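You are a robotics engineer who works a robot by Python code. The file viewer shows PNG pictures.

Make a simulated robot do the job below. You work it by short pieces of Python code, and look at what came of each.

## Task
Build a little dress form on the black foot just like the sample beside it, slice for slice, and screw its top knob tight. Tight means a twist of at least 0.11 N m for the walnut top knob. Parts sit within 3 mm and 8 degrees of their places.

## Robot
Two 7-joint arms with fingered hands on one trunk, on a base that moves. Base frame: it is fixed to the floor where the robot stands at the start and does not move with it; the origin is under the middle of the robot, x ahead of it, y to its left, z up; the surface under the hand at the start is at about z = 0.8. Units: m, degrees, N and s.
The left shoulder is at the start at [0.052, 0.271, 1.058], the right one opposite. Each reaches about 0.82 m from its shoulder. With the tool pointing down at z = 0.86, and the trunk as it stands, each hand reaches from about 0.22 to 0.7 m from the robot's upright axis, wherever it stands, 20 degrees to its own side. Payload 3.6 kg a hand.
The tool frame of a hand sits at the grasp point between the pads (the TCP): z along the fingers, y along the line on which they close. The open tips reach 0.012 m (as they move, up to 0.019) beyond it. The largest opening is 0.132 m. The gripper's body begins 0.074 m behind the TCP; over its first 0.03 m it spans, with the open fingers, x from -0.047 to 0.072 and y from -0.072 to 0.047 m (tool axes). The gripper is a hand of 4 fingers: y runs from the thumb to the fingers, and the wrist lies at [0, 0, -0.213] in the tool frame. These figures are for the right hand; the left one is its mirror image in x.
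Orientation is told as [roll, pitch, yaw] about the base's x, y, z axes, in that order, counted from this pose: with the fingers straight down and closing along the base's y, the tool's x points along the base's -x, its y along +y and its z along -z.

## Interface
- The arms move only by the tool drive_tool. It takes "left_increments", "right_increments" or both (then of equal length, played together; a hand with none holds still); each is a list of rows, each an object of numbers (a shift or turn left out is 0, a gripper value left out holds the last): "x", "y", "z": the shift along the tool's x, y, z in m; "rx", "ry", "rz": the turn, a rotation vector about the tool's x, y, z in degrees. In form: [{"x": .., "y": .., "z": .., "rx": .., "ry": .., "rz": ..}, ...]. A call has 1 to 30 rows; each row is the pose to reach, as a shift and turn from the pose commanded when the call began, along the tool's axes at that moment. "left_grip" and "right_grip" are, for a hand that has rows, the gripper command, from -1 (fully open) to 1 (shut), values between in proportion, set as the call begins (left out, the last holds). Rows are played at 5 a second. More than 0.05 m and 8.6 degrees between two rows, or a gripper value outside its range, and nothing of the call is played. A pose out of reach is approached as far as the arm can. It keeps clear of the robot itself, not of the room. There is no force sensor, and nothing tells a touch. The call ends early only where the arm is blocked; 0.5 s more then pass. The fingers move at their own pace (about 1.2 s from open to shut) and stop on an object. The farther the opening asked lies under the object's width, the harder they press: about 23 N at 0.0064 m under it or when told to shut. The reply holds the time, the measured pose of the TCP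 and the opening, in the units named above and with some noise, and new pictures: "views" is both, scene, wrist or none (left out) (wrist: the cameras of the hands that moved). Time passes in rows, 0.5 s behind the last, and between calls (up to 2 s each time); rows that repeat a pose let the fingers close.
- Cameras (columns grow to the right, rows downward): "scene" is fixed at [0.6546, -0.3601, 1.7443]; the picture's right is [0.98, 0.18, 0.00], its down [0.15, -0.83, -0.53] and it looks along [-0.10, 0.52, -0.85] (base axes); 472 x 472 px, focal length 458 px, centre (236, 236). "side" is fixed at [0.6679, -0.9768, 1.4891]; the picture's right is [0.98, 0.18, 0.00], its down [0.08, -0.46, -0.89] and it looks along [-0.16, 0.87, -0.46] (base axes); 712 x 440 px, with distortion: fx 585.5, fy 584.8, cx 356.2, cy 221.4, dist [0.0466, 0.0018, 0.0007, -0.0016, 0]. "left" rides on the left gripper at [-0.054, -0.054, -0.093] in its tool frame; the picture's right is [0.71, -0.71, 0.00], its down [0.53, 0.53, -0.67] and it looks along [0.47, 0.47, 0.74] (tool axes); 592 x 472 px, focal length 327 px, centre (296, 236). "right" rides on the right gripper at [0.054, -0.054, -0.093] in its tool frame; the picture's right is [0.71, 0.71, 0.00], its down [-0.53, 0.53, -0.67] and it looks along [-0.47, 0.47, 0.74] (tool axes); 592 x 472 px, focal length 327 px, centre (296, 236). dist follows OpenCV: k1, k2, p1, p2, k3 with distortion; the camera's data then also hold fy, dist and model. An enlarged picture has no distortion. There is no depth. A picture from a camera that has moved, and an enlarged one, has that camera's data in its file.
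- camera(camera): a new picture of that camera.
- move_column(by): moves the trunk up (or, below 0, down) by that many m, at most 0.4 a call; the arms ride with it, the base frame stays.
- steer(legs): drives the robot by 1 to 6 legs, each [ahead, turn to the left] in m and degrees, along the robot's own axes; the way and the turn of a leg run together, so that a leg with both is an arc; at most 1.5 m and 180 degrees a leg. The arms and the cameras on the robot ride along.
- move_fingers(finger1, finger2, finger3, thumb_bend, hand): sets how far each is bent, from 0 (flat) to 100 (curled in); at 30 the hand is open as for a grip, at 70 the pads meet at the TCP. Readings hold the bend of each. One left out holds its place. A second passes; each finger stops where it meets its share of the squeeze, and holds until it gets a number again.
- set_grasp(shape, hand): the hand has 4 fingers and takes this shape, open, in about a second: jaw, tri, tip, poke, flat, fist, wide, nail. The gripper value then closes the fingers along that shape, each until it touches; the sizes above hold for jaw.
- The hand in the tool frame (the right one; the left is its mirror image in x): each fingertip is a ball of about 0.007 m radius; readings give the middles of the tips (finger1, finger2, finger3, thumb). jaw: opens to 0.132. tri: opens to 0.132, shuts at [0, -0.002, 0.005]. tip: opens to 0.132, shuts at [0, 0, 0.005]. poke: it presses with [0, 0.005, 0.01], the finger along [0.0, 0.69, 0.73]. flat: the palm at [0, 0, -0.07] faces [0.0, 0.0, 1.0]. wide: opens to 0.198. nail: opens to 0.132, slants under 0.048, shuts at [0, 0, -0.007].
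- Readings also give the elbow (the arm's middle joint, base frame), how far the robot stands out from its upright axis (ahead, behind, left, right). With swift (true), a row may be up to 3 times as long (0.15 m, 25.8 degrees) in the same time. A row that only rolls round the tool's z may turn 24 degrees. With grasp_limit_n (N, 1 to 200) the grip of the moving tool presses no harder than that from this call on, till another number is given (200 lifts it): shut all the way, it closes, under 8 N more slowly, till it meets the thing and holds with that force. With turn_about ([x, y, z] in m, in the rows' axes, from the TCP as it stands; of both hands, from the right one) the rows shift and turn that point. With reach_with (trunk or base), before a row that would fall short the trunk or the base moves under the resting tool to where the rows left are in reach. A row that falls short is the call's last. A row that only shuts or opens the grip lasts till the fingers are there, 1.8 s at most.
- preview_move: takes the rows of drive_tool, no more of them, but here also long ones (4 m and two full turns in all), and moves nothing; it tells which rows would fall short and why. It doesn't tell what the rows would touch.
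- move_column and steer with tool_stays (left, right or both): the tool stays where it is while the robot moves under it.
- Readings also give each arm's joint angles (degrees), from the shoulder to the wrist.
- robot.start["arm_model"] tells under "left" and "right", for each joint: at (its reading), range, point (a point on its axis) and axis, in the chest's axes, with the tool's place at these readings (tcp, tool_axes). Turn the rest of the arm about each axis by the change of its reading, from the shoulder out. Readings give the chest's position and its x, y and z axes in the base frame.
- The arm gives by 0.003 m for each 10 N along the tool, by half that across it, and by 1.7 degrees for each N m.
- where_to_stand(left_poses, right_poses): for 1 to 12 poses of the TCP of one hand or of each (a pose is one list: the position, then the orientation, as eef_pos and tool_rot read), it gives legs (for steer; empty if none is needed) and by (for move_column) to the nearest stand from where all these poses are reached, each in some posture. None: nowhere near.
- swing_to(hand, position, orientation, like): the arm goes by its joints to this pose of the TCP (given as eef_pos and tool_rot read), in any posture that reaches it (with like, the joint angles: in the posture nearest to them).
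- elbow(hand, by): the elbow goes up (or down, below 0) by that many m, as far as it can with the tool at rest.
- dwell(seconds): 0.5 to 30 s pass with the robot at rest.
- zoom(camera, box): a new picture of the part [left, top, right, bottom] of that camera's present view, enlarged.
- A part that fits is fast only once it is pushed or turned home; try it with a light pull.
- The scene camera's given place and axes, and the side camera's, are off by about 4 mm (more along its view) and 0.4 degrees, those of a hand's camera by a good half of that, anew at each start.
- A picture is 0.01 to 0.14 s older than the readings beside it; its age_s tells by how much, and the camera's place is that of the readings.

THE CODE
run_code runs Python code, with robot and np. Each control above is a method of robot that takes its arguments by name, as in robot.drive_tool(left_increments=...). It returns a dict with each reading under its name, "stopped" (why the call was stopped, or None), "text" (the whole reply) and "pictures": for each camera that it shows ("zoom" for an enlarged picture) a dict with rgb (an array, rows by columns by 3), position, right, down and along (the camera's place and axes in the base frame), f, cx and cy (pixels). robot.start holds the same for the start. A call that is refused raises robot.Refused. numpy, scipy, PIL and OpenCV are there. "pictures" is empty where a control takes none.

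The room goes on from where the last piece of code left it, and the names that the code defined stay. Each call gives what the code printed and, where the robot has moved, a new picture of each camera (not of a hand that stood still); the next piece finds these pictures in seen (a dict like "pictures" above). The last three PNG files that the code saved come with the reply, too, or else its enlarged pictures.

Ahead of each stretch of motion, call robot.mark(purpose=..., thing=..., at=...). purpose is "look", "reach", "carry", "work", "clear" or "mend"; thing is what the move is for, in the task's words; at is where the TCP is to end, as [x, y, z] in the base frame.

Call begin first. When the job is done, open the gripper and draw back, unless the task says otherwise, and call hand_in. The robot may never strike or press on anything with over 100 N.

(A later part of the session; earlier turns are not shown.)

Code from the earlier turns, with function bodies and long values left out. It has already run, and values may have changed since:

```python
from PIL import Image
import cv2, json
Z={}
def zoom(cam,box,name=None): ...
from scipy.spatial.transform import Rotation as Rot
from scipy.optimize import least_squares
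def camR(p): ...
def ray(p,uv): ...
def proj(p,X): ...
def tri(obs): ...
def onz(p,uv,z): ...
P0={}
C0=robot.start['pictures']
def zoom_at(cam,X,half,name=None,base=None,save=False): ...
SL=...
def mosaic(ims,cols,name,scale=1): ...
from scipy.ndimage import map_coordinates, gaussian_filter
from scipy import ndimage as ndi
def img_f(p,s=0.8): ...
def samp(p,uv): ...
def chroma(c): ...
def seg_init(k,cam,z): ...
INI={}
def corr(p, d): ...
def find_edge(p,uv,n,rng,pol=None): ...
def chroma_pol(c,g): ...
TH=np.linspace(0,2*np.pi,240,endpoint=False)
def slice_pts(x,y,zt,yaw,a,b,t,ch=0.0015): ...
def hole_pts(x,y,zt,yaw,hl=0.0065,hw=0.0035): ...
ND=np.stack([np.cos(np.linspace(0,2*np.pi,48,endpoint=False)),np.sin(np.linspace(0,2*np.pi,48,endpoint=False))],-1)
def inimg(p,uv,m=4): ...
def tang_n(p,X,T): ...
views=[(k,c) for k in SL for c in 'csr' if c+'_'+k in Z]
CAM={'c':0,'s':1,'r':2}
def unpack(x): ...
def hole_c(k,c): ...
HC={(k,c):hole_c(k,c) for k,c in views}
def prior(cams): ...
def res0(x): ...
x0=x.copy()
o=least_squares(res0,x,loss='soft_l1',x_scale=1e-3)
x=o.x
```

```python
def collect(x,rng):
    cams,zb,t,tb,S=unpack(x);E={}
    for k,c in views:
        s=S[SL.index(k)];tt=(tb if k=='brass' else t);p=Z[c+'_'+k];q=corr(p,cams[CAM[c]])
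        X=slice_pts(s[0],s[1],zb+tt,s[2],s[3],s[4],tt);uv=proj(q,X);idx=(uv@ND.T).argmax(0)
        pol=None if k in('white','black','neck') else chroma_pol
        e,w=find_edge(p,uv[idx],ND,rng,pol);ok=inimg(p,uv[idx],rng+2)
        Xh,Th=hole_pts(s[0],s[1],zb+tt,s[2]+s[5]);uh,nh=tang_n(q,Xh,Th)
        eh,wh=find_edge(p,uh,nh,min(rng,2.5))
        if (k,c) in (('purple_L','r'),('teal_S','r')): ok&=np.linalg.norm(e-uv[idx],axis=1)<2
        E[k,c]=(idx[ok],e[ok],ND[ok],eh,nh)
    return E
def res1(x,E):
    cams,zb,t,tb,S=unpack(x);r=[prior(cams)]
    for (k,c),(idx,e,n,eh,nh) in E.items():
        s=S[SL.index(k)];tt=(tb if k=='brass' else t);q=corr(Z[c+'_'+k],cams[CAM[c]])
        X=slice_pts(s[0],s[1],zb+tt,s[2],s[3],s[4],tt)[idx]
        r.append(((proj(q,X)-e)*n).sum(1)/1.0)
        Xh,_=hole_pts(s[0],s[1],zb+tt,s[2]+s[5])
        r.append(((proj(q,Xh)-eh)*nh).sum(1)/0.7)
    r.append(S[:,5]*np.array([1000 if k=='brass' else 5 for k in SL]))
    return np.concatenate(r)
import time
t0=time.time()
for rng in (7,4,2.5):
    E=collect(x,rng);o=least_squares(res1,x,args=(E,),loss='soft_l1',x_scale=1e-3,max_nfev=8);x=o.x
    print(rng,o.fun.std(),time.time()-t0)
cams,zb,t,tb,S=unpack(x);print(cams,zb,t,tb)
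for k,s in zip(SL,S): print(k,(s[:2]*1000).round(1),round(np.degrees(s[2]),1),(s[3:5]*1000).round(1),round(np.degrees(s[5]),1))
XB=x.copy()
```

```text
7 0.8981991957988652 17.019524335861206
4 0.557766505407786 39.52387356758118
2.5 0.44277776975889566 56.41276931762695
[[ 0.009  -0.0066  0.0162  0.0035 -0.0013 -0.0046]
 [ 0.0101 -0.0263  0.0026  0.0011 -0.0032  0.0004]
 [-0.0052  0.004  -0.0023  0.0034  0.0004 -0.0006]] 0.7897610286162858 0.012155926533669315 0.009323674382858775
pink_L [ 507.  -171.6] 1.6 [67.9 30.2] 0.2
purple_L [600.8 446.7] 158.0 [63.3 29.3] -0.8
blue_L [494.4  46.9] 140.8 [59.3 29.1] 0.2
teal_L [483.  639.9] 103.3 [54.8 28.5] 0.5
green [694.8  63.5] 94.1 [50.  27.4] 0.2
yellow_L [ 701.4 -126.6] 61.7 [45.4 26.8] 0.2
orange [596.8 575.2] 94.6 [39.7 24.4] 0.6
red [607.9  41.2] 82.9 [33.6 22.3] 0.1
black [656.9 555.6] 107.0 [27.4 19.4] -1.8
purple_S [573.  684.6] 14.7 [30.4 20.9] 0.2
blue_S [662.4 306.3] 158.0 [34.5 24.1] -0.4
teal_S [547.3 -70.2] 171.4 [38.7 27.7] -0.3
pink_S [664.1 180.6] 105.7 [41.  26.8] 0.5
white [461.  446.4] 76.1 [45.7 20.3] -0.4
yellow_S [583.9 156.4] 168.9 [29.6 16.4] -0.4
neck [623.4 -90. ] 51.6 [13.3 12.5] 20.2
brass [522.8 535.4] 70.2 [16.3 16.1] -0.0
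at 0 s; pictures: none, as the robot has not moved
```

```python
o=least_squares(res0,x0,loss='soft_l1',x_scale=1e-3);xa=o.x
CAMS,ZB,_,_,SA=unpack(xa);CAMS=CAMS.copy()
def fit_slice(k,pics,s0,rngs=(6,3.5,2.5),free_t=True):
    s=np.array(s0,float) # x,y,zt,yaw,a,b,t,hl,hw,dyaw
    for rng in rngs:
        E=[]
        for q in pics:
            X=slice_pts(*s[:7]);uv=proj(q,X);idx=(uv@ND.T).argmax(0)
            e,w=find_edge(q,uv[idx],ND,rng,None if k in('white','black','neck') else chroma_pol);ok=inimg(q,uv[idx],rng+2)
            Xh,Th=hole_pts(s[0],s[1],s[2],s[3]+s[9],s[7],s[8]);uh,nh=tang_n(q,Xh,Th);eh,_=find_edge(q,uh,nh,2.5)
            E.append((q,idx[ok],e[ok],ND[ok],eh,nh))
        def f(s):
            r=[[s[9]*(1000 if k in('brass','neck') else 5)]]
            for q,idx,e,n,eh,nh in E:
                r.append(((proj(q,slice_pts(*s[:7])[idx])-e)*n).sum(1))
                r.append(((proj(q,hole_pts(s[0],s[1],s[2],s[3]+s[9],s[7],s[8])[0])-eh)*nh).sum(1)/0.7)
            return np.concatenate(r)
        o=least_squares(f,s,loss='soft_l1',x_scale=1e-3);s=o.x
    return s,o.fun.std()
PC={}
for k,s in zip(SL,SA):
    pics=[corr(Z[c+'_'+k],CAMS[CAM[c]]) for c in 'csr' if c+'_'+k in Z]
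    sb=unpack(XB)[4][SL.index(k)]
    tt=0.009 if k=='brass' else 0.012
    r,e=fit_slice(k,pics,[s[0],s[1],ZB+tt,sb[2]+(sb[5] if k=='neck' else 0),sb[3]/1.05,sb[4]/1.05,tt,0.0065,0.0035,0])
    PC[k]=r
    print(k,(r[:3]*1000).round(1),round(np.degrees(r[3]),1),(r[4:9]*1000).round(1),round(np.degrees(r[9]),1),round(e,2))
```

```text
pink_L [ 505.6 -172.4  819. ] 1.6 [65.6 29.2 11.8  6.3  3.3] 0.1 0.37
purple_L [596.3 424.4 818.9] 158.0 [61.1 28.3 11.9  6.3  3.2] -0.8 0.27
blue_L [493.4  38.7 818.9] 140.8 [57.4 28.2 11.7  6.3  3.3] 0.3 0.35
teal_L [482.6 610.8 818.8] 103.3 [52.9 27.5 11.7  6.2  3.3] 0.7 0.26
green [687.1  54.6 819. ] 94.1 [48.3 26.5 11.8  6.3  3.3] 0.2 0.37
yellow_L [ 693.5 -129.   818.9] 61.7 [43.8 25.9 11.7  6.3  3.3] 0.1 0.34
orange [592.4 548.4 818.9] 94.5 [38.3 23.6 11.8  6.3  3.4] 1.1 0.32
red [603.1  33.1 818.8] 82.8 [32.5 21.5 11.7  6.3  3.3] 0.3 0.34
black [650.4 529.5 819. ] 107.0 [26.2 18.7 12.2  6.2  3.3] -1.2 0.49
purple_S [569.4 653.4 819.2] 14.6 [29.3 20.1 11.8  6.3  3.3] 0.1 0.27
blue_S [655.8 289.  818.9] 158.0 [33.3 23.2 11.9  6.3  3.3] -0.6 0.29
teal_S [544.5 -74.5 818.9] 171.5 [37.5 26.8 11.7  6.3  3.3] -0.5 0.4
pink_S [657.3 167.6 819. ] 105.7 [39.6 25.9 11.8  6.2  3.3] 0.5 0.33
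white [461.3 423.9 819. ] 76.2 [44.3 19.7 11.4  6.3  3.3] -0.4 0.46
yellow_S [579.9 144.3 819. ] 168.9 [28.6 15.8 11.9  6.3  3.3] -0.4 0.31
neck [618.2 -92.7 818.3] 68.9 [12.6 11.7 11.8  6.3  3.3] 0.0 1.07
brass [521.  509.9 816.2] 69.8 [15.6 15.6  9.1  6.3  3.3] -0.0 0.27
at 0 s; pictures: none, as the robot has not moved
```

```python
def CC(name): return corr(Z[name],CAMS[CAM[name[0]]])
def crop(p,X,half,scale):
    u,v=proj(p,X);M=np.array([[scale,0,-(u-0.5-half)*scale+ (-0.5)],[0,scale,-(v-0.5-half)*scale+(-0.5)]])
    q=dict(p);q.pop('_f',None)
    q['rgb']=cv2.warpAffine(p['rgb'],M,(int(2*half*scale),int(2*half*scale)),flags=cv2.INTER_CUBIC)
    q['f']=p['f']*scale;q['cx']=(p['cx']-(u-half))*scale;q['cy']=(p['cy']-(v-half))*scale
    if 'fy' in q: q['fy']=p['fy']*scale
    return q
def gam(im,g=0.6): return (255*(im/255.)**g).astype(np.uint8)
zoom_at('side',P0['rod_tip'],36,'s_rodtip');zoom_at('scene',P0['rod_tip'],39,'c_rodtip')
zoom_at('side',P0['rod_end'],36,'s_rodend');zoom_at('scene',P0['rod_end'],39,'c_rodend');zoom_at('right',P0['rod_end'],39,'r_rodend')
CR={}
CR['a']=crop(Z['s_spacer'],P0['spacer']-[0,0,.02],60,4);CR['b']=crop(Z['c_spacer'],P0['spacer']-[0,0,.02],60,4)
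CR['c']=crop(Z['s_knob'],P0['knob']-[0,0,.015],60,4);CR['d']=crop(Z['c_knob'],P0['knob']-[0,0,.015],60,4)
CR['e']=crop(Z['s_rodtip'],P0['rod_tip'],40,6);CR['f']=crop(Z['c_rodtip'],P0['rod_tip'],40,6)
CR['g']=crop(Z['s_rodend'],P0['rod_end'],40,6);CR['h']=crop(Z['c_rodend'],P0['rod_end'],40,6);CR['i']=crop(Z['r_rodend'],P0['rod_end'],40,6)
mosaic([gam(CR[k]['rgb'],0.8) for k in 'abcdefghi'],3,'m1.png')
p=zoom('side',[0,0,712,440],'s_all'); p=zoom('scene',[0,0,472,472],'c_all')
```

```text
at 0 s; pictures: m1.png, s_all.png, c_all.png
```

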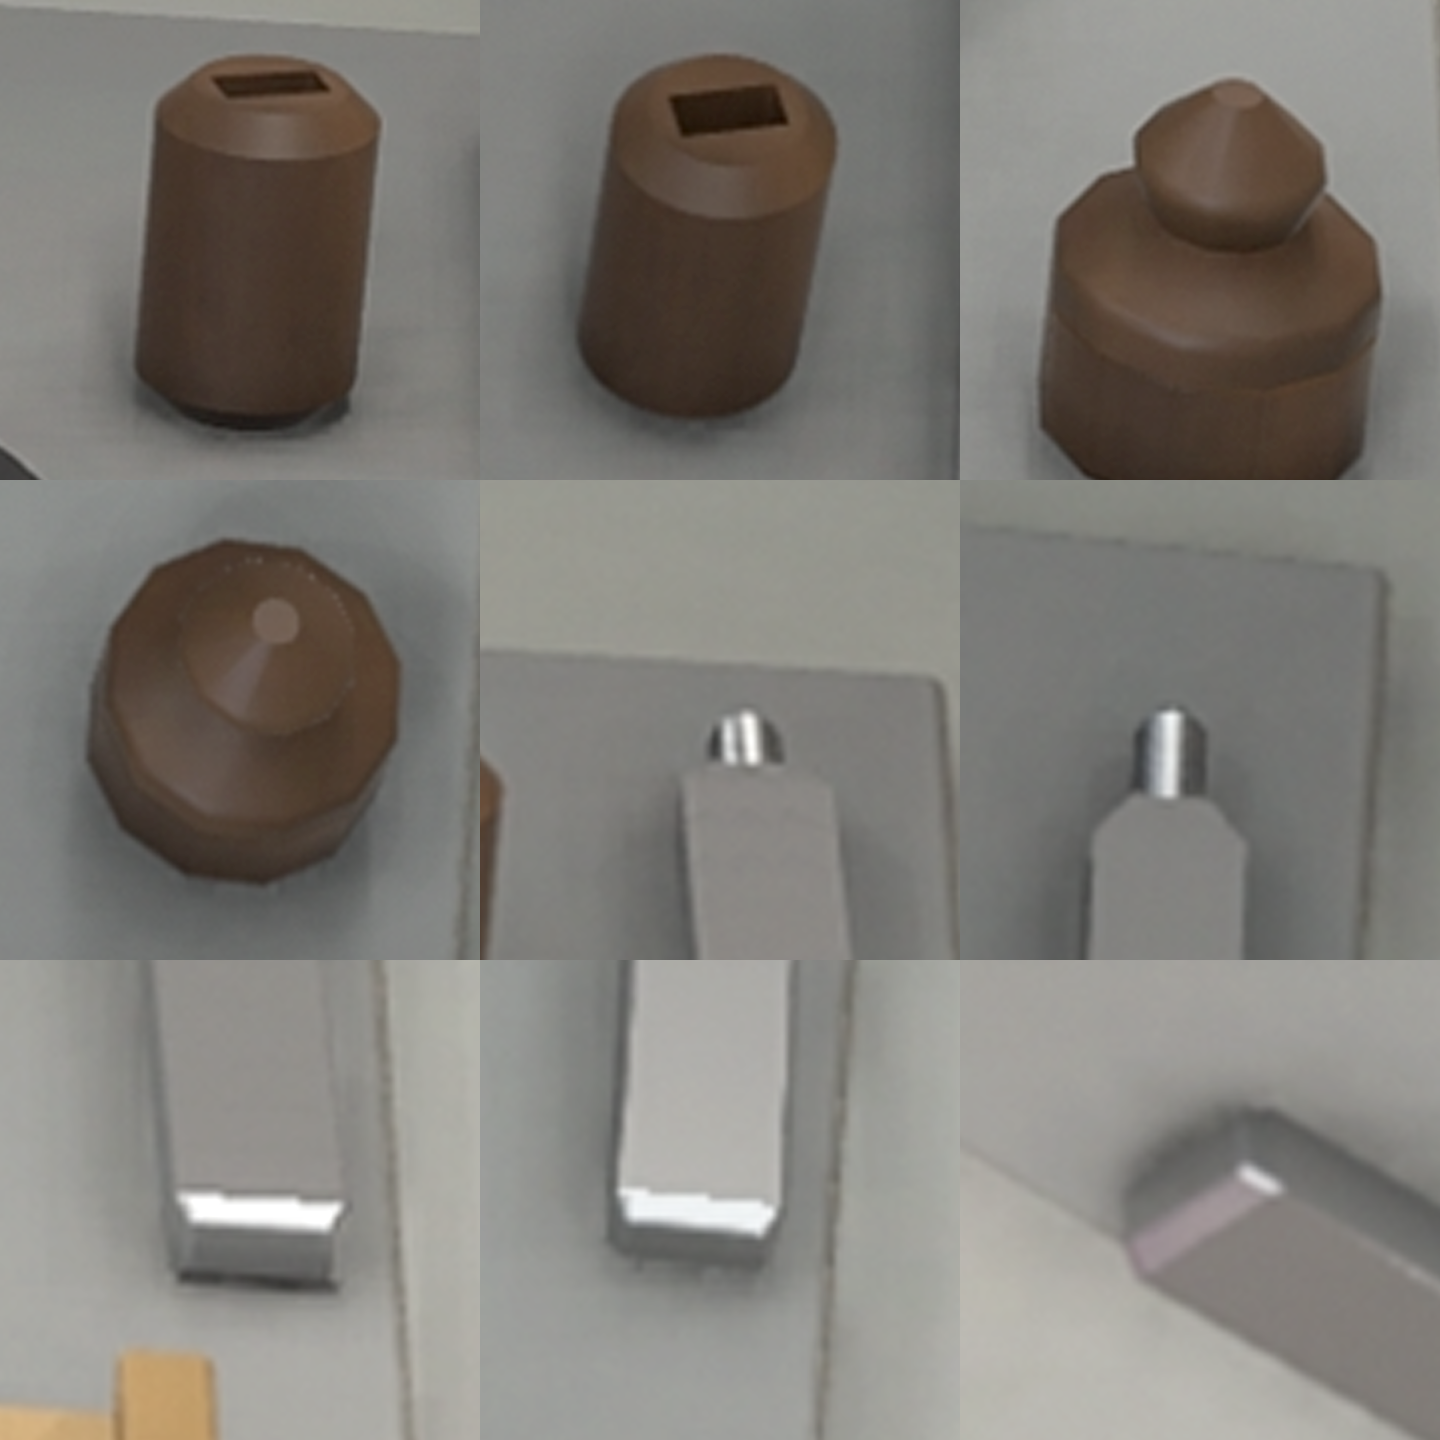

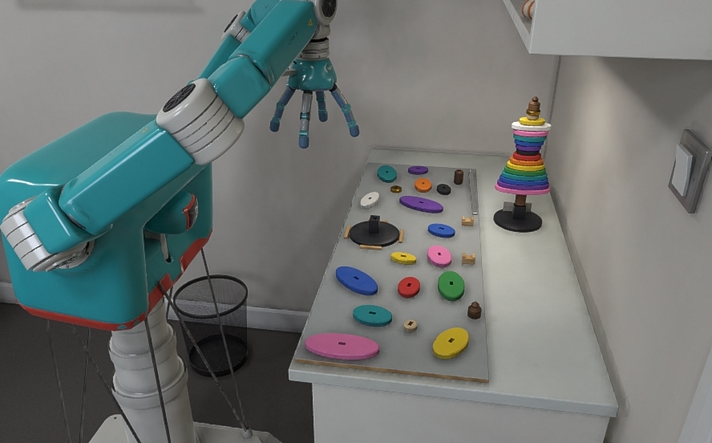

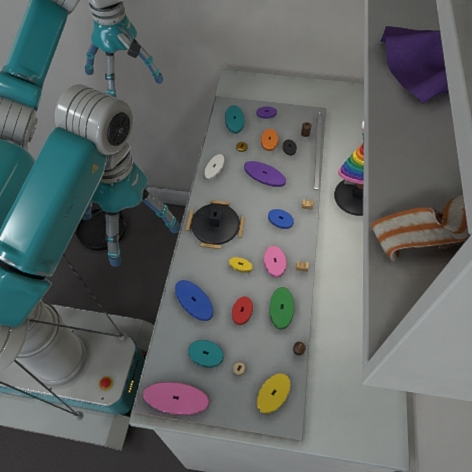

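```python
def CK(k,c): return corr(CR[k],CAMS[CAM[c]])
def T(*obs):
    X,e=tri(obs);return (X*1000).round(1),e
sa,ca=CC('s_all'),CC('c_all')
print('shelf corner',T((sa,(530,53)),(ca,(363,384))))
print('table near-left corner',T((sa,(290,368)),(ca,(130,424))), onz(sa,(290,368),0.80),onz(sa,(372,148),0.80),onz(sa,(618,405),0.80),onz(ca,(222,67),0.80),onz(ca,(407,392),0.80))
print('board corners',onz(sa,(296,356),ZB),onz(sa,(488,377),ZB),onz(ca,(325,108),ZB),onz(ca,(217,96),ZB))
e,f,g,h,i=CK('e','s'),CK('f','c'),CK('g','s'),CK('h','c'),CK('i','r')
print('shoulder L',T((e,(683-480,778-480)),(f,(1092-960,838-480))))
print('shoulder R',T((e,(832-480,784-480)),(f,(1246-960,843-480))))
print('neck mid',T((e,(748-480,766-480)),(f,(1169-960,797-480))))
zr=ZB+0.006
for nm,pp,uv in [('shL',f,(1092-960,838-480)),('shR',f,(1246-960,843-480)),('nL',f,(1133-960,797-480)),('nR',f,(1206-960,799-480)),('endL',h,(620-480,1188-960)),('endR',h,(779-480,1202-960)),('endL s',g,(176,1191-960)),('endR s',g,(345,1202-960))]:
    print(nm,(onz(pp,uv,zr)*1000).round(1))
print('stud tip',(onz(f,(1171-960,722-480),ZB+0.003+0.002)*1000).round(1))
print('endL',T((g,(176,1191-960)),(h,(620-480,1188-960)),(i,(1282-960,1189-960))))
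print('endR',T((g,(345,1202-960)),(h,(779-480,1202-960)),(i,(1147-960,1280-960))))
a,b,c,d=CK('a','s'),CK('b','c'),CK('c','s'),CK('d','c')
for u1,u2 in [((212,77),(669-480,94)),((318,71),(774-480,84)),((331,92),(789-480,124)),((226,98),(681-480,137))]:
    print('spacer hole',T((a,u1),(b,u2)))
print('knob top',T((c,(1238-960,94)),(d,(276,620-480))))
sf,cf,rf=CC('s_foot'),CC('c_foot'),CC('r_foot')
for u1,u2,u3 in [((288,109),(213,125),(370,352)),((362,114),(274,132),(311,395)),((351,156),(259,197),(251,345)),((276,152),(197,190),(312,299))]:
    print('socket top',T((sf,u1),(cf,u2),(rf,u3)))
print('socket base',T((sf,(274,251)),(cf,(202,241)),(rf,(293,233))),T((sf,(348,257)),(cf,(262,249)),(rf,(234,276))))
rs=CC('r_sample');ss=CC('s_sample');sb=CC('s_sample_bot');st=CC('s_sample_top')
print('sample socket',T((sb,(283,426)),(rs,(273,166))),T((sb,(289,358)),(rs,(269,233))),T((sb,(360,362)),(rs,(228,261))))
```

```text
shelf corner (array([ 748.8, -237.9, 1339.7]), [0.1, 0.1])
table near-left corner (array([ 427.8, -232.7,  802.7]), [0.1, 0.1]) [ 0.4269 -0.2297  0.8   ] [0.4028 0.8465 0.8   ] [ 0.9583 -0.2195  0.8   ] [0.3991 0.8478 0.8   ] [ 0.9577 -0.0767  0.8   ]
board corners [ 0.4313 -0.206   0.8069] [ 0.757  -0.1996  0.8069] [0.7353 0.7094 0.8069] [0.4118 0.7043 0.8069]
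shoulder L (array([716.7, 667.1, 814. ]), [0.3, 0.3])
shoulder R (array([728.7, 669.2, 813.5]), [0.1, 0.1])
neck mid (array([722.2, 674.6, 812.3]), [0.0, 0.0])
shL [716.5 668.2 812.9]
shR [728.6 669.8 812.9]
nL [719.4 673.4 812.9]
nR [725.1 674.2 812.9]
endL [729.1 400.7 812.9]
endR [740.3 401.5 812.9]
endL s [729.  401.4 812.9]
endR s [740.6 401.8 812.9]
stud tip [721.8 683.6 811.9]
endL (array([729. , 400.7, 813.1]), [0.2, 0.1, 0.2])
endR (array([740.5, 401.5, 813. ]), [0.2, 0.1, 0.1])
spacer hole (array([681.6, 592.5, 846.6]), [0.1, 0.1])
spacer hole (array([693.4, 595.9, 846.8]), [0.3, 0.3])
spacer hole (array([695.3, 589.8, 846.8]), [0.0, 0.0])
spacer hole (array([683.4, 585.5, 846.9]), [0.0, 0.0])
knob top (array([733.9, -30.2, 837.7]), [0.0, 0.0])
socket top (array([488.5, 261.6, 852.7]), [0.2, 0.5, 0.6])
socket top (array([510.4, 262.8, 852.3]), [0.3, 0.4, 0.7])
socket top (array([510.9, 234.7, 852.8]), [0.3, 0.1, 0.2])
socket top (array([488.9, 234. , 852.5]), [0.2, 0.2, 0.1])
socket base (array([489. , 234.2, 819.5]), [0.0, 0.0, 0.0]) (array([510.9, 234.4, 819.5]), [0.1, 0.2, 0.3])
sample socket (array([826.5, 389.3, 811.3]), [0.5, 0.5]) (array([824.4, 386.1, 846.9]), [0.2, 0.2]) (array([856. , 391.9, 844.4]), [0.3, 0.3])
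at 0 s; pictures: none, as the robot has not moved
```

```python
R_HOME=np.diag([-1.,1.,-1.])
def rpy2R(rpy): return Rot.from_euler('xyz',rpy,degrees=True).as_matrix()@R_HOME
def R2rpy(R): return Rot.from_matrix(R@R_HOME.T).as_euler('xyz',degrees=True)
def Rz(a): return Rot.from_euler('z',a,degrees=True).as_matrix()
def down(yaw): return Rz(yaw)@R_HOME
def wts(**k):
    r=robot.where_to_stand(**k);return r['text']
print(wts(left_poses=[[0.728,0.537,0.815,0,0,92]]))
print(wts(left_poses=[[0.728,0.537,0.815,0,0,-88]]))
for s in (1,-1):
    Rh=np.array([[0,0,s],[0,-s,0],[1,0,0]],float).T
    print(s,R2rpy(Rh))
    print(wts(left_poses=[[0.5,0.248,0.96,*R2rpy(Rh)]]))
    print(wts(left_poses=[[0.728,0.537,0.815,0,0,92],[0.5,0.248,0.96,*R2rpy(Rh)],[0.5,0.248,1.02,*R2rpy(Rh)]]))
print(wts(left_poses=[[0.728,0.537,0.815,0,0,92],[0.5,0.248,1.13,0,0,0],[0.57,0.653,0.815,0,0,0]],right_poses=[[0.734,-0.03,0.82,0,0,0],[0.694,-0.129,0.815,0,0,0],[0.5,0.248,1.13,0,0,0],[0.505,-0.172,0.815,0,0,0]]))
print('base',T((sa,(283,437)),(ca,(139,352))), T((sa,(245,428)),(ca,(122,337))))
p=zoom('scene',[0,270,200,470],'c_base');p=zoom('side',[60,280,380,440],'s_base');p=zoom('left',[0,0,592,472],'l_all')
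```

```text
legs: [[0.0, 33.7], [0.2704, 0.0], [0.0, -33.7]]
by: 0.0
legs: [[0.0, 33.7], [0.2704, 0.0], [0.0, -33.7]]
by: 0.0
solution.py:74: UserWarning: Gimbal lock detected. Setting third angle to zero since it is not possible to uniquely determine all angles.
1 [180.  90.   0.]
legs: []
by: 0.0
legs: [[0.0, 56.3], [0.2704, 0.0], [0.0, -56.3]]
by: -0.2
-1 [  0. -90.   0.]
legs: []
by: 0.0
legs: [[0.0, 56.3], [0.2704, 0.0], [0.0, -56.3]]
by: -0.2
legs: [[0.0, 45.0], [0.3182, 0.0], [0.0, -45.0]]
by: 0.0
base (array([292. ,  43.4, 322.5]), [16.1, 16.1]) (array([188. ,  97.1, 271.2]), [2.9, 2.9])
at 0 s; pictures: scene, side, c_base.png, s_base.png, l_all.png
```

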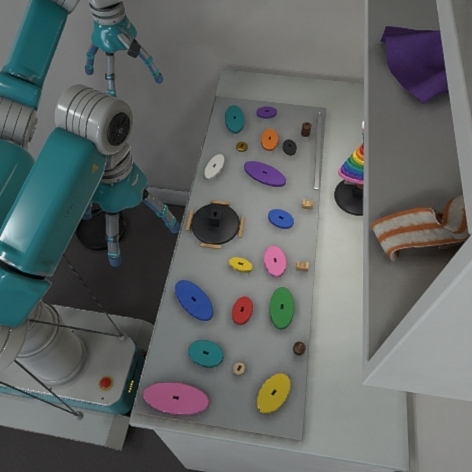

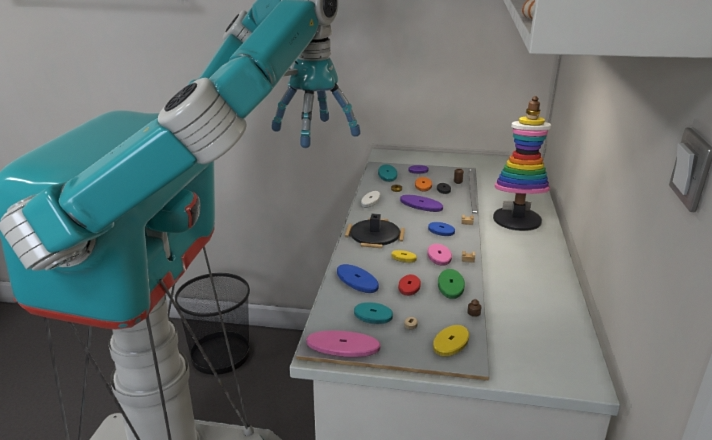

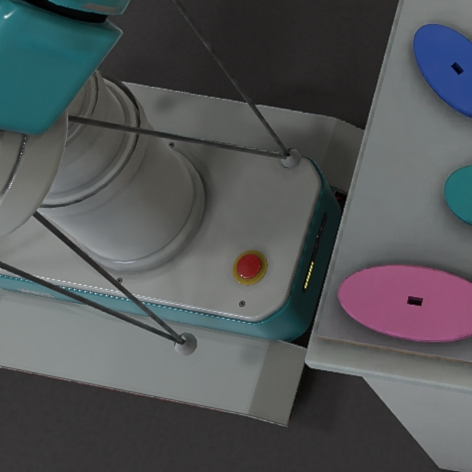

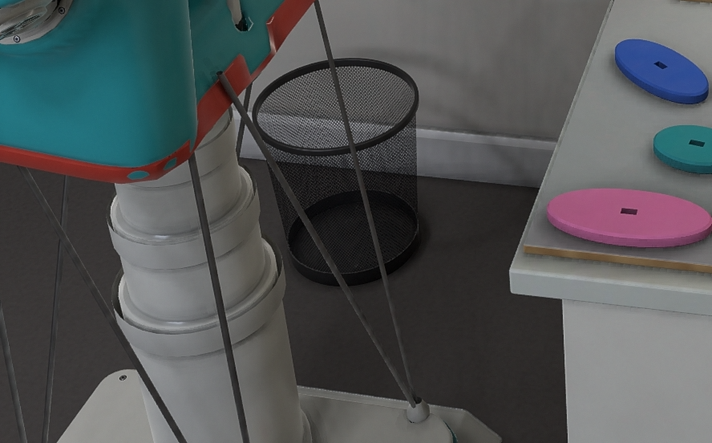

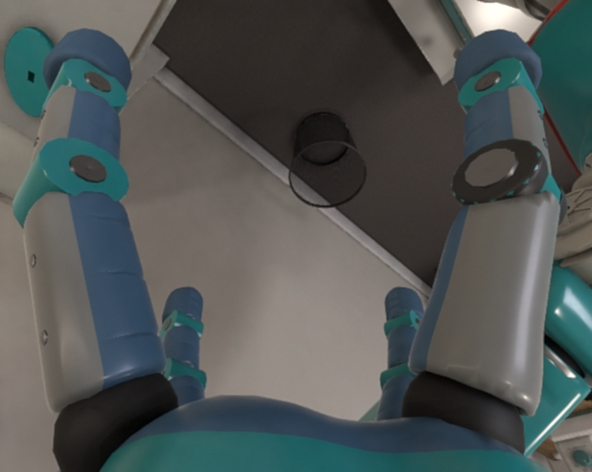

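```python
cb,sb2,la=CC('c_base'),CC('s_base'),Z['l_all']
def plane_of(p,u1,u2):
    o,d1=ray(p,u1);_,d2=ray(p,u2);n=np.cross(d1,d2);n/=np.linalg.norm(n);return n,n@o
def line_at_z(pl1,pl2,z):
    return np.linalg.solve(np.array([pl1[0],pl2[0],[0,0,1.]]),[pl1[1],pl2[1],z])
A=plane_of(cb,(363,375),(443,471));B=plane_of(sb2,(563,302),(567,440))
print('cab edge',line_at_z(A,B,0.7),line_at_z(A,B,0.5), onz(cb,(363,375),0.7),onz(sb2,(563,302),0.77))
for z in (0.0,0.05,0.1,0.15,0.2): print(z,'FR',onz(cb,(290,426),z),onz(cb,(250,418),z),'FL',onz(la,(452,86),z),onz(sb2,(500,441),z),onz(cb,(364,130),z))
print('FL tri',T((sb2,(466,410)),(cb,(332,116))),T((sb2,(500,441)),(cb,(364,130))))
print('cable anchor',T((sb2,(417,403)),(cb,(290,157))))
print('bin',onz(la,(323,135),0.0),onz(sb2,(352,240),0.0),T((la,(328,173)),(sb2,(337,105))))
print('skirting',onz(la,(155,72),0),onz(la,(430,290),0),onz(sb2,(440,180),0))
print('cab far',onz(la,(155,42),0.0),onz(la,(180,0),0.0))
print('chest edge',onz(sa,(143,318),0.82),onz(sa,(213,232),0.82))
AM=robot.start['arm_model']
def fk(hand,q,full=False):
    m=AM[hand];R=np.eye(3);t=np.zeros(3);pts=[]
    for i in range(7):
        a=np.array(m['axis'][i]);p=np.array(m['point'][i])
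        pts.append(R@p+t)
        Ri=Rot.from_rotvec(a/np.linalg.norm(a)*np.radians(q[i]-m['at'][i])).as_matrix()
        t=t+R@(p-Ri@p);R=R@Ri
    P=R@np.array(m['tcp'])+t;Rt=R@np.array(m['tool_axes']).T
    return (P,Rt,np.array(pts)) if full else (P,Rt)
CP=np.array(robot.start['chest position']);CRm=np.array(robot.start['chest axes']).T
for h in('left','right'):
    P,Rt,pts=fk(h,AM[h]['at'],True);print(h,CP+CRm@P,R2rpy(CRm@Rt));print(CP+pts@CRm.T)
```

```text
cab edge [ 0.4631 -0.2247  0.7   ] [ 0.4611 -0.2238  0.5   ] [ 0.4556 -0.2194  0.7   ] [ 0.4648 -0.2288  0.77  ]
0.0 FR [ 0.2335 -0.2123  0.    ] [ 0.1719 -0.2123  0.    ] FL [-0.3205  0.193   0.    ] [0.2223 0.2882 0.    ] [0.2175 0.2518 0.    ]
0.05 FR [ 0.2456 -0.2165  0.05  ] [ 0.1858 -0.2165  0.05  ] FL [-0.2933  0.198   0.05  ] [0.2374 0.2457 0.05  ] [0.2301 0.2343 0.05  ]
0.1 FR [ 0.2578 -0.2207  0.1   ] [ 0.1997 -0.2207  0.1   ] FL [-0.266  0.203  0.1  ] [0.2525 0.2031 0.1   ] [0.2427 0.2167 0.1   ]
0.15 FR [ 0.2699 -0.225   0.15  ] [ 0.2136 -0.2249  0.15  ] FL [-0.2387  0.208   0.15  ] [0.2676 0.1606 0.15  ] [0.2553 0.1992 0.15  ]
0.2 FR [ 0.282  -0.2292  0.2   ] [ 0.2275 -0.2291  0.2   ] FL [-0.2115  0.213   0.2   ] [0.2827 0.1181 0.2   ] [0.2679 0.1817 0.2   ]
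FL tri (array([198.1, 220.5, 128.9]), [4.3, 4.3]) (array([240.1, 226.2,  73.3]), [4.1, 4.1])
cable anchor (array([189.2, 102. , 262.5]), [1.4, 1.4])
bin [-0.1315  0.6424  0.    ] [-0.1443  0.6552  0.    ] (array([-131.9,  643.5,  284.9]), [1.3, 1.3])
skirting [0.4543 0.9008 0.    ] [-1.306  0.842  0.   ] [-0.05    0.8384  0.    ]
cab far [ 0.5003  0.8174 -0.    ] [0.5029 0.6606 0.    ]
chest edge [ 0.1295 -0.1691  0.82  ] [0.1283 0.1697 0.82  ]
left [0.2943 0.3695 1.1364] [-0.0171  0.      0.0037]
[[0.0408 0.2145 1.0224]
 [0.0529 0.2712 1.0581]
 [0.0633 0.3553 1.0979]
 [0.1078 0.5405 1.2086]
 [0.1744 0.4999 1.2658]
 [0.2943 0.3695 1.3493]
 [0.2943 0.3695 1.2942]]
right [0.4184 0.0139 1.1494] [0.0051 0.0228 0.0457]
[[ 0.0408 -0.2146  1.0225]
 [ 0.0595 -0.273   1.0521]
 [ 0.1372 -0.2656  1.1037]
 [ 0.313  -0.2201  1.2285]
 [ 0.3627 -0.1543  1.2789]
 [ 0.4185  0.0139  1.3623]
 [ 0.4185  0.0139  1.3073]]
at 0 s; pictures: none, as the robot has not moved
```

```python
def rodr(a,t):
    K=np.array([[0,-a[2],a[1]],[a[2],0,-a[0]],[-a[1],a[0],0]]);return np.eye(3)+np.sin(t)*K+(1-np.cos(t))*K@K
MM={h:dict(ax=np.array(AM[h]['axis'])/np.linalg.norm(AM[h]['axis'],axis=1)[:,None],pt=np.array(AM[h]['point']),at=np.array(AM[h]['at']),tcp=np.array(AM[h]['tcp']),R=np.array(AM[h]['tool_axes']).T,rg=np.array(AM[h]['range'])) for h in('left','right')}
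def fkj(h,q):
    m=MM[h];R=np.eye(3);t=np.zeros(3);pts=np.zeros((7,3));ax=np.zeros((7,3))
    for i in range(7):
        pts[i]=R@m['pt'][i]+t;ax[i]=R@m['ax'][i]
        Ri=rodr(m['ax'][i],np.radians(q[i]-m['at'][i]));t=t+R@(m['pt'][i]-Ri@m['pt'][i]);R=R@Ri
    P=R@m['tcp']+t
    return P,R@m['R'],pts,np.r_[np.cross(ax,P-pts).T,ax.T]
def ik(h,P,R,q0,it=60,center=0.15):
    q=np.array(q0,float);rg=MM[h]['rg'];mid=rg.mean(1);half=(rg[:,1]-rg[:,0])/2
    for n in range(it):
        p,r,pts,J=fkj(h,q);Re=R@r.T
        e=np.r_[P-p,0.3*Rot.from_matrix(Re).as_rotvec()];J=J*np.array([1,1,1,.3,.3,.3])[:,None]
        Jp=J.T@np.linalg.inv(J@J.T+1e-4*np.eye(6));u=(q-mid)/half
        dq=Jp@e+(np.eye(7)-Jp@J)@(-center*u**5)*(n<it-8)
        dq=np.degrees(dq);dq*=min(1,15/np.abs(dq).max()) if np.abs(dq).max()>0 else 1
        q=np.clip(q+dq,rg[:,0],rg[:,1])
    return q,np.linalg.norm(e),pts
def ikw(h,P,R,stand,q0=None,**k):
    cp=CP+np.array(stand);q,e,pts=ik(h,CRm.T@(np.array(P)-cp),CRm.T@R,MM[h]['at'] if q0 is None else q0,**k)
    return q,e,cp+pts@CRm.T
def marg(h,q): rg=MM[h]['rg'];return np.minimum(q-rg[:,0],rg[:,1]-q)
tests=[('left','rod',[0.728,0.537,0.815],92),('left','purS',[0.569,0.653,0.826],0),('left','white',[0.461,0.424,0.826],0),('left','top',[0.5,0.248,1.135],0),('left','low',[0.5,0.248,1.05],0),('right','top',[0.5,0.248,1.135],0),('right','knob',[0.734,-0.03,0.826],0),('right','yelL',[0.694,-0.129,0.826],0),('right','pinkL',[0.505,-0.172,0.826],0),('right','pinkS',[0.657,0.168,0.826],0),('right','blueL',[0.493,0.039,0.826],0)]
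for stand in [(0.135,0.17,0),(0.135,0.17,0.1),(0.135,0.20,0.15)]:
    print(stand)
    for h,n,P,y in tests:
        q,e,pts=ikw(h,P,down(y),stand);print('  ',h,n,q.round(0),round(e*1000,1),'elb',pts[3].round(2),'marg',marg(h,q).min().round(0))
```

```text
(0.135, 0.17, 0)
   left rod [ 93.  59. -94.  65. -73.  78.  24.] 0.0 elb [0.46 0.62 1.08] marg 37.0
   left purS [ 85.  95. -89. 102. -78.  75. -67.] 0.0 elb [0.3  0.73 1.11] marg 40.0
   left white [ 97.  79. -91. 139. -86.  73. -11.] 0.0 elb [0.38 0.69 1.12] marg 5.0
   left top [140.  49. -86.  90. -43.  99. -18.] 0.0 elb [0.4  0.51 1.28] marg 16.0
   left low [131.  50. -85. 103. -50.  89. -11.] 0.0 elb [0.42 0.53 1.25] marg 26.0
   right top [ 136.   18.  -71.   59.  125. -107.  -12.] 0.0 elb [ 0.42 -0.01  1.25] marg 8.0
   right knob [ 93.  41. -80.  63.  97. -85. -49.] 0.0 elb [ 0.5  -0.2   1.06] marg 30.0
   right yelL [ 88.  59. -80.  80.  97. -83. -51.] 0.0 elb [ 0.45 -0.29  1.07] marg 32.0
   right pinkL [ 76.  90. -72. 128.  95. -79. -34.] 0.0 elb [ 0.32 -0.39  1.09] marg 16.0
   right pinkS [100.  21. -82.  66.  98. -84. -25.] 0.0 elb [ 0.51 -0.08  1.07] marg 31.0
   right blueL [ 98.  52. -85. 125.  95. -77.   2.] 0.0 elb [ 0.47 -0.24  1.1 ] marg 19.0
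(0.135, 0.17, 0.1)
   left rod [ 83.  53. -93.  60. -78.  69.  23.] 0.0 elb [0.46 0.61 1.12] marg 46.0
   left purS [ 72.  88. -89.  99. -84.  63. -66.] 0.0 elb [0.32 0.73 1.17] marg 45.0
   left white [  81.   71.  -94.  135. -105.   68.   -7.] 0.0 elb [0.4  0.68 1.15] marg 9.0
   left top [130.  50. -85. 105. -52.  87. -10.] 0.0 elb [0.43 0.53 1.35] marg 28.0
   left low [122.  48. -88. 113. -62.  78.  -5.] 0.0 elb [0.45 0.53 1.31] marg 31.0
   right top [126.  20. -73.  77. 120. -95.  -3.] 0.0 elb [ 0.46 -0.04  1.31] marg 20.0
   right knob [ 82.  36. -78.  59.  88. -79. -51.] 0.0 elb [ 0.5  -0.19  1.09] marg 36.0
   right yelL [ 77.  54. -78.  77.  89. -77. -51.] 0.0 elb [ 0.46 -0.28  1.11] marg 38.0
   right pinkL [ 63.  82. -75. 125.  80. -71. -32.] 0.0 elb [ 0.34 -0.39  1.14] marg 19.0
   right pinkS [ 89.  16. -82.  62.  88. -78. -26.] 0.0 elb [ 0.51 -0.07  1.1 ] marg 37.0
   right blueL [ 84.  47. -89. 122.  79. -74.   4.] 0.0 elb [ 0.48 -0.24  1.12] marg 22.0
(0.135, 0.2, 0.15)
   left rod [ 79.  47. -93.  56. -80.  65.  26.] 0.0 elb [0.47 0.62 1.14] marg 50.0
   left purS [ 68.  82. -90.  98. -90.  58. -59.] 0.0 elb [0.35 0.75 1.19] marg 46.0
   left white [  76.   61.  -96.  130. -113.   67.   -1.] 0.0 elb [0.43 0.68 1.16] marg 14.0
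   left top [126.  44. -87. 106. -57.  81.  -6.] 0.0 elb [0.45 0.53 1.38] marg 34.0
   left low [118.  41. -90. 112. -67.  73.   0.] 0.0 elb [0.47 0.53 1.34] marg 32.0
   right top [121.  25. -75.  90. 116. -90.   0.] 0.0 elb [ 0.48 -0.04  1.34] marg 25.0
   right knob [ 76.  35. -76.  55.  85. -76. -55.] 0.0 elb [ 0.49 -0.17  1.11] marg 39.0
   right yelL [ 70.  53. -76.  72.  85. -73. -57.] 0.0 elb [ 0.45 -0.26  1.12] marg 42.0
   right pinkL [ 55.  82. -75. 119.  75. -66. -37.] 0.0 elb [ 0.33 -0.36  1.16] marg 25.0
   right pinkS [ 82.  18. -83.  63.  83. -75. -28.] 0.0 elb [ 0.5  -0.06  1.11] marg 40.0
   right blueL [ 75.  49. -89. 120.  70. -73.  -0.] 0.0 elb [ 0.46 -0.23  1.13] marg 24.0
at 0 s; pictures: none, as the robot has not moved
```

```python
r=robot.camera(camera='left');print(r.keys());print(r['text'])
A=[]
for i in range(8):
    r=robot.camera(camera='left');p=r['pictures']['left'];A.append(np.r_[p['position'],p['along'],p['right']])
A=np.array(A);print(A.mean(0),A.std(0))
def rowof(P0_,R0_,P,R):
    d=R0_.T@(np.array(P)-P0_);w=Rot.from_matrix(R0_.T@R).as_rotvec(degrees=True)
    return dict(x=float(d[0]),y=float(d[1]),z=float(d[2]),rx=float(w[0]),ry=float(w[1]),rz=float(w[2]))
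Pl=np.array(robot.start['left_eef_pos']);Rl=rpy2R(robot.start['left_tool_rot'])
def emul(P,R,st):
    Rb=Rz(-st[2]);return Rb@(np.array(P)-[st[0],st[1],st[3]]),Rb@R
def prev(seq,st):
    rows=[rowof(Pl,Rl,*emul(P,R,st)) for P,R in seq]
    r=robot.preview_move(left_increments=rows);print(st,r['text'])
RH={s:np.array([[0,0,s],[0,-s,0],[1,0,0]],float).T for s in(1,-1)}
for st in [(0.135,0.17,0,0),(0.135,0.17,0,0.15),(0.03,0.18,0,0),(0.05,0.22,-20,0)]:
    prev([([0.728,0.537,0.815],down(92))],st)
for st in [(0.135,0.17,0,0.15),(0.135,0.17,0,0.3),(0.03,0.17,0,0.15),(-0.03,0.17,0,0.15),(0.05,0.22,-20,0.1)]:
    for s in(1,-1):
        prev([([0.5,0.248,1.02],RH[s]),([0.5,0.248,0.95],RH[s])],st)
```

```text
dict_keys(['stopped', 'text', 'taken', 'pictures'])
taken
[ 0.3488  0.3159  1.2278 -0.4745  0.473  -0.7424 -0.7074 -0.7068  0.0018] [0. 0. 0. 0. 0. 0. 0. 0. 0.]
(0.135, 0.17, 0, 0) every row is in reach
left fingertips at the last pose, as now bent (base frame): [[0.589, 0.44, 0.811], [0.519, 0.365, 0.811], [0.594, 0.294, 0.811], [0.665, 0.37, 0.811]]
(0.135, 0.17, 0, 0.15) every row is in reach
left fingertips at the last pose, as now bent (base frame): [[0.589, 0.44, 0.661], [0.519, 0.365, 0.661], [0.594, 0.294, 0.661], [0.665, 0.37, 0.661]]
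(0.03, 0.18, 0, 0) left hand would fall short: row 1 (row 1: the arm is stretched; short by 0.048 m and 8.0 degrees; no clear posture reaches the last pose from here; it does with the base 0.1 m ahead and 0.0 to the left; it does with the tool turned by [1.0, -30.0, 0.0] degrees about the base axes; with reach_with the robot looks for a place from which the rows are in reach)
left fingertips at the last pose, as now bent (base frame): [[0.694, 0.43, 0.811], [0.624, 0.355, 0.811], [0.699, 0.284, 0.811], [0.77, 0.36, 0.811]]
(0.05, 0.22, -20, 0) every row is in reach
left fingertips at the last pose, as now bent (base frame): [[0.5, 0.598, 0.811], [0.46, 0.503, 0.811], [0.555, 0.462, 0.811], [0.595, 0.558, 0.811]]
(0.135, 0.17, 0, 0.15) left hand would fall short: row 1, 2 (row 1: joint 1, 4 at its end (1 is at the shoulder); short by 0.222 m and 100.0 degrees; another posture of the arm reaches the last pose; with reach_with the robot looks for a place from which the rows are in reach)
left fingertips at the last pose, as now bent (base frame): [[0.369, 0.078, 0.728], [0.369, 0.005, 0.801], [0.369, 0.078, 0.874], [0.369, 0.151, 0.801]]
(0.135, 0.17, 0, 0.15) left hand would fall short: row 1, 2 (row 1: joint 4 at its end (1 is at the shoulder); short by 0.273 m and 61.0 degrees; another posture of the arm reaches the last pose; with reach_with the robot looks for a place from which the rows are in reach)
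left fingertips at the last pose, as now bent (base frame): [[0.369, 0.078, 0.874], [0.369, 0.151, 0.801], [0.369, 0.078, 0.728], [0.369, 0.005, 0.801]]
(0.135, 0.17, 0, 0.3) left hand would fall short: row 1, 2 (row 1: joint 1, 3, 4 at its end (1 is at the shoulder); short by 0.308 m and 108.0 degrees; another posture of the arm reaches the last pose; with reach_with the robot looks for a place from which the rows are in reach)
left fingertips at the last pose, as now bent (base frame): [[0.369, 0.078, 0.578], [0.369, 0.005, 0.651], [0.369, 0.078, 0.724], [0.369, 0.151, 0.651]]
(0.135, 0.17, 0, 0.3) left hand would fall short: row 1, 2 (row 1: joint 4 at its end (1 is at the shoulder); short by 0.379 m and 66.0 degrees; another posture of the arm reaches the last pose; with reach_with the robot looks for a place from which the rows are in reach)
left fingertips at the last pose, as now bent (base frame): [[0.369, 0.078, 0.724], [0.369, 0.151, 0.651], [0.369, 0.078, 0.578], [0.369, 0.005, 0.651]]
(0.03, 0.17, 0, 0.15) left hand would fall short: row 1, 2 (row 1: joint 3, 4 at its end (1 is at the shoulder); short by 0.204 m and 86.0 degrees; another posture of the arm reaches the last pose; with reach_with the robot looks for a place from which the rows are in reach)
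left fingertips at the last pose, as now bent (base frame): [[0.474, 0.078, 0.728], [0.474, 0.005, 0.801], [0.474, 0.078, 0.874], [0.474, 0.151, 0.801]]
(0.03, 0.17, 0, 0.15) left hand would fall short: row 1, 2 (row 1: joint 1, 4 at its end (1 is at the shoulder); short by 0.265 m and 55.0 degrees; another posture of the arm reaches the last pose; with reach_with the robot looks for a place from which the rows are in reach)
left fingertips at the last pose, as now bent (base frame): [[0.474, 0.078, 0.874], [0.474, 0.151, 0.801], [0.474, 0.078, 0.728], [0.474, 0.005, 0.801]]
(-0.03, 0.17, 0, 0.15) left hand would fall short: row 1, 2 (row 1: joint 4, 5 at its end (1 is at the shoulder); short by 0.182 m and 72.0 degrees; another posture of the arm reaches the last pose; with reach_with the robot looks for a place from which the rows are in reach)
left fingertips at the last pose, as now bent (base frame): [[0.534, 0.078, 0.728], [0.534, 0.005, 0.801], [0.534, 0.078, 0.874], [0.534, 0.151, 0.801]]
(-0.03, 0.17, 0, 0.15) left hand would fall short: row 1, 2 (row 1: joint 4 at its end (1 is at the shoulder); short by 0.245 m and 48.0 degrees; another posture of the arm reaches the last pose; with reach_with the robot looks for a place from which the rows are in reach)
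left fingertips at the last pose, as now bent (base frame): [[0.534, 0.078, 0.874], [0.534, 0.151, 0.801], [0.534, 0.078, 0.728], [0.534, 0.005, 0.801]]
(0.05, 0.22, -20, 0.1) left hand would fall short: row 1, 2 (row 1: the arm would meet the robot's body; short by 0.021 m and 11.0 degrees; another posture of the arm reaches the last pose; with reach_with the robot looks for a place from which the rows are in reach)
left fingertips at the last pose, as now bent (base frame): [[0.417, 0.182, 0.778], [0.442, 0.114, 0.851], [0.417, 0.182, 0.924], [0.392, 0.251, 0.851]]
(0.05, 0.22, -20, 0.1) left hand would fall short: row 1, 2 (row 1: joint 4 at its end (1 is at the shoulder); short by 0.194 m and 57.0 degrees; another posture of the arm reaches the last pose; with reach_with the robot looks for a place from which the rows are in reach)
left fingertips at the last pose, as now bent (base frame): [[0.417, 0.182, 0.924], [0.392, 0.251, 0.851], [0.417, 0.182, 0.778], [0.442, 0.114, 0.851]]
at 0 s; pictures: scene, side
```

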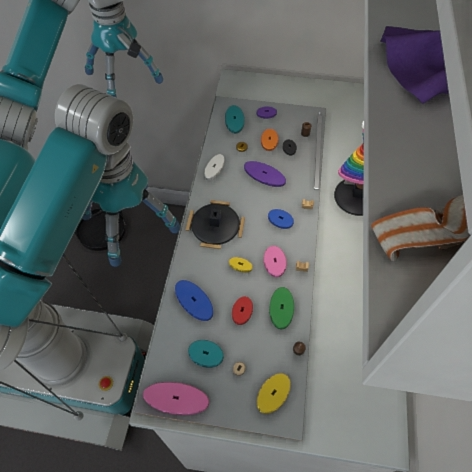

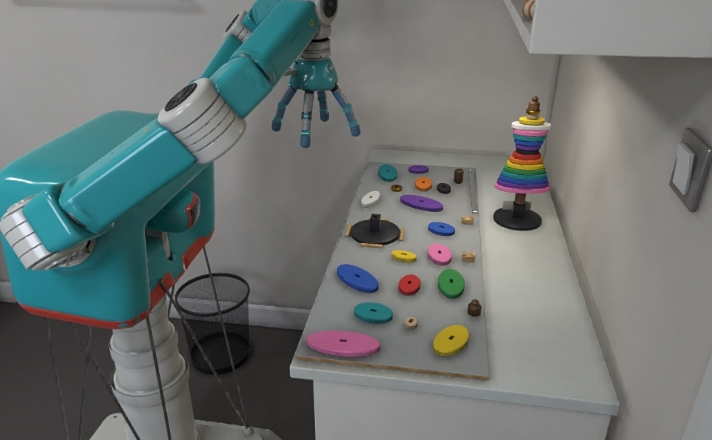

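```python
from scipy.spatial.transform import Slerp
def slerp(R0_,R1,t): return R0_@Rot.from_rotvec(Rot.from_matrix(R0_.T@R1).as_rotvec()*t).as_matrix()
# yaw 92: tool x -> -y (towards the rod's foot end); yaw -88: tool x -> +y
for yaw,s in((92.6,-1),(-87.4,1)):
  for st in [(-0.085,0.17,0,0.15),(-0.085,0.17,0,0.05),(-0.04,0.17,0,0.15),(-0.14,0.17,0,0.15)]:
    back=0.135-st[0]
    seq=[([0.728-back,0.537,0.815],down(yaw)),([0.728-back,0.537,0.98],down(yaw))]
    for t in (0.33,0.66,1): seq.append((np.array([0.728-back,0.537,0.98])*(1-t)+t*np.array([0.5,0.248,1.03]),slerp(down(yaw),RH[s],t)))
    seq.append(([0.5,0.248,0.95],RH[s]))
    print(yaw,end=' ');rows=[rowof(Pl,Rl,*emul(P,R,st)) for P,R in seq]
    print(st,robot.preview_move(left_increments=rows)['text'].split('\n')[0])
    q=None;out=[]
    for P,R in seq:
        q,e,pts=ikw('left',P,R,(st[0],st[1],st[3]),q);out.append((q.round(0),round(e*1000),pts[3].round(2)))
    print('    ',out[0],out[-1])
```

```text
92.6 (-0.085, 0.17, 0, 0.15) every row is in reach
     (array([ 78.,  49., -92.,  54., -79.,  66.,  22.]), 0, array([0.25, 0.6 , 1.14])) (array([ 111.,    4., -144.,   97., -159.,   92.,   74.]), 0, array([0.27, 0.34, 1.22]))
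92.6 (-0.085, 0.17, 0, 0.05) every row is in reach
     (array([ 88.,  56., -93.,  63., -76.,  73.,  25.]), 0, array([0.24, 0.62, 1.1 ])) (array([ 124.,   14., -137.,  109., -158.,   89.,   68.]), 0, array([0.26, 0.36, 1.21]))
92.6 (-0.04, 0.17, 0, 0.15) every row is in reach
     (array([ 78.,  49., -92.,  54., -79.,  66.,  22.]), 0, array([0.29, 0.6 , 1.14])) (array([ 114.,   -0., -145.,  105., -154.,   98.,   80.]), 0, array([0.3 , 0.31, 1.23]))
92.6 (-0.14, 0.17, 0, 0.15) every row is in reach
     (array([ 78.,  49., -92.,  54., -79.,  66.,  22.]), 0, array([0.19, 0.6 , 1.14])) (array([ 107.,    8., -142.,   85., -164.,   83.,   68.]), 0, array([0.22, 0.36, 1.21]))
-87.4 (-0.085, 0.17, 0, 0.15) every row is in reach
     (array([  75.,   48.,  -85.,   54.,  -85.,   69., -158.]), 0, array([0.24, 0.6 , 1.13])) (array([ 112.,    3., -145.,   97., -158.,   91., -104.]), 0, array([0.27, 0.33, 1.23]))
-87.4 (-0.085, 0.17, 0, 0.05) left hand would fall short: row 5 (row 5: the arm would meet the other arm; short by 0.093 m and 304.0 degrees; another posture of the arm reaches the last pose; with reach_with the robot looks for a place from which the rows are in reach)
     (array([  84.,   56.,  -85.,   63.,  -81.,   77., -154.]), 0, array([0.24, 0.62, 1.09])) (array([ 126.,   12., -140.,  109., -156.,   88., -108.]), 0, array([0.25, 0.35, 1.22]))
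-87.4 (-0.04, 0.17, 0, 0.15) every row is in reach
     (array([  75.,   48.,  -85.,   54.,  -85.,   69., -158.]), 0, array([0.29, 0.6 , 1.13])) (array([ 115.,   -2., -146.,  105., -152.,   98.,  -98.]), 0, array([0.3 , 0.3 , 1.23]))
-87.4 (-0.14, 0.17, 0, 0.15) every row is in reach
     (array([  75.,   48.,  -85.,   54.,  -85.,   69., -158.]), 0, array([0.19, 0.6 , 1.13])) (array([ 108.,    6., -144.,   85., -162.,   82., -110.]), 0, array([0.22, 0.35, 1.21]))
at 0 s; pictures: scene, side
```

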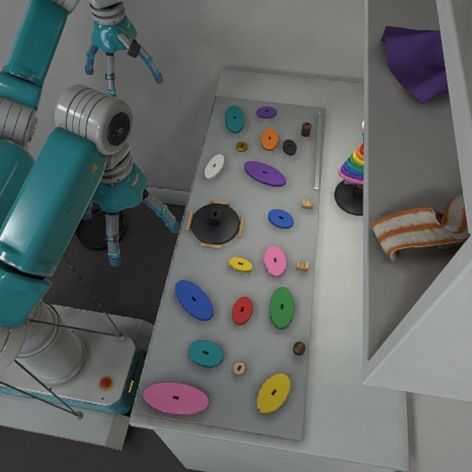

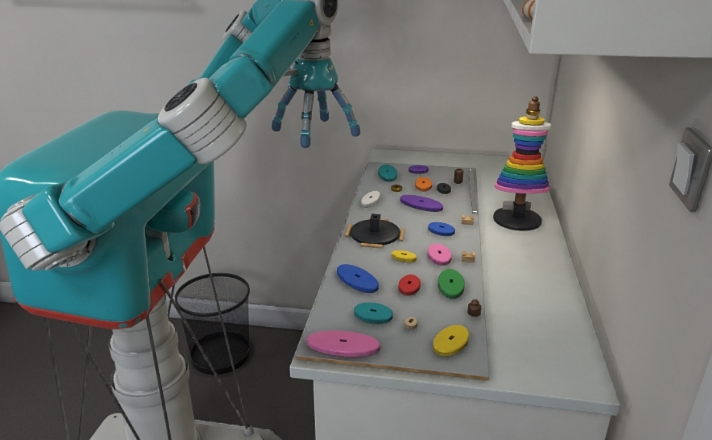

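```python
LOG=[];ST=dict(robot.start)
def upd(r):
    for k,v in r.items():
        if k not in('pictures','text'): ST[k]=v
    LOG.append({k:v for k,v in r.items() if k not in('pictures','text')})
    if r.get('stopped'): print('STOPPED',r['stopped'])
    return r
def pose(h): return np.array(ST[h+'_eef_pos']),rpy2R(ST[h+'_tool_rot'])
robot.mark(purpose='reach',thing='steel rod of the dress form',at=[0.728,0.537,0.815])
r=upd(robot.move_column(by=0.15));print(r['text'])
VIEWS=[]  # hand camera observations for calibration
def hand_shots(h,keys,tag,half=45):
    base=robot.camera(camera=h)['pictures'][h];out={}
    for k in keys:
        X=PC[k][:3];c=(X-base['position'])@camR(base).T
        if c[2]<0.03: continue
        u,v=proj(base,X)
        if 15<u<577 and 15<v<457:
            out[k]=zoom_at(h,X,half,base=base)
    VIEWS.append(dict(h=h,tag=tag,pose=pose(h),base=base,shots=out));return out
o=hand_shots('right',SL,'r_up');print(list(o))
```

```text
time_s: 2.4
left_eef_pos: [0.2943, 0.3703, 1.2826]
left_tool_rot: [-0.1, 0.2, 0.0]
left_grip_width: 0.1318
left_shape: jaw
left_bend: [30.0, 30.0, 30.0, 30.0]
left_fingertips: [[-0.0729, 0.0002, 0.0048], [-0.0002, 0.0728, 0.0042], [0.0718, -0.0003, 0.0044], [0.0002, -0.0734, 0.0044]]
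left_joint angles: [138.6, 95.4, -93.5, 108.2, -48.8, 115.1, -43.4]
left_elbow: [0.1022, 0.5362, 1.3587]
right_eef_pos: [0.4202, 0.0148, 1.2963]
right_tool_rot: [0.1, -0.3, 0.0]
right_grip_width: 0.1318
right_shape: jaw
right_bend: [30.0, 30.0, 30.0, 30.0]
right_fingertips: [[0.0723, 0.0003, 0.0052], [-0.0002, 0.0719, 0.0039], [-0.0713, -0.0001, 0.0048], [-0.0006, -0.0731, 0.0041]]
right_joint angles: [125.1, 21.1, -64.3, 52.6, 113.9, -114.9, -22.7]
right_elbow: [0.2951, -0.2113, 1.3773]
trunk travel left (down, up): [-0.45, 0.226]
robot x, y, heading: [0.0012, -0.0004, -0.2]
stands out: [0.499, 0.25, 0.612, 0.343]
chest position: [0.005, 0.0009, 1.1721]
chest axes: [[0.9998, 0.0, -0.022], [0.0, 1.0, -0.0002], [0.022, 0.0002, 0.9998]]
['purple_L', 'blue_L', 'teal_L', 'green', 'yellow_L', 'orange', 'red', 'black', 'purple_S', 'blue_S', 'teal_S', 'pink_S', 'white', 'yellow_S', 'neck', 'brass']
at 2 s; pictures: scene, right, left, side, 132_zoom.png, 133_zoom.png, 134_zoom.png
```

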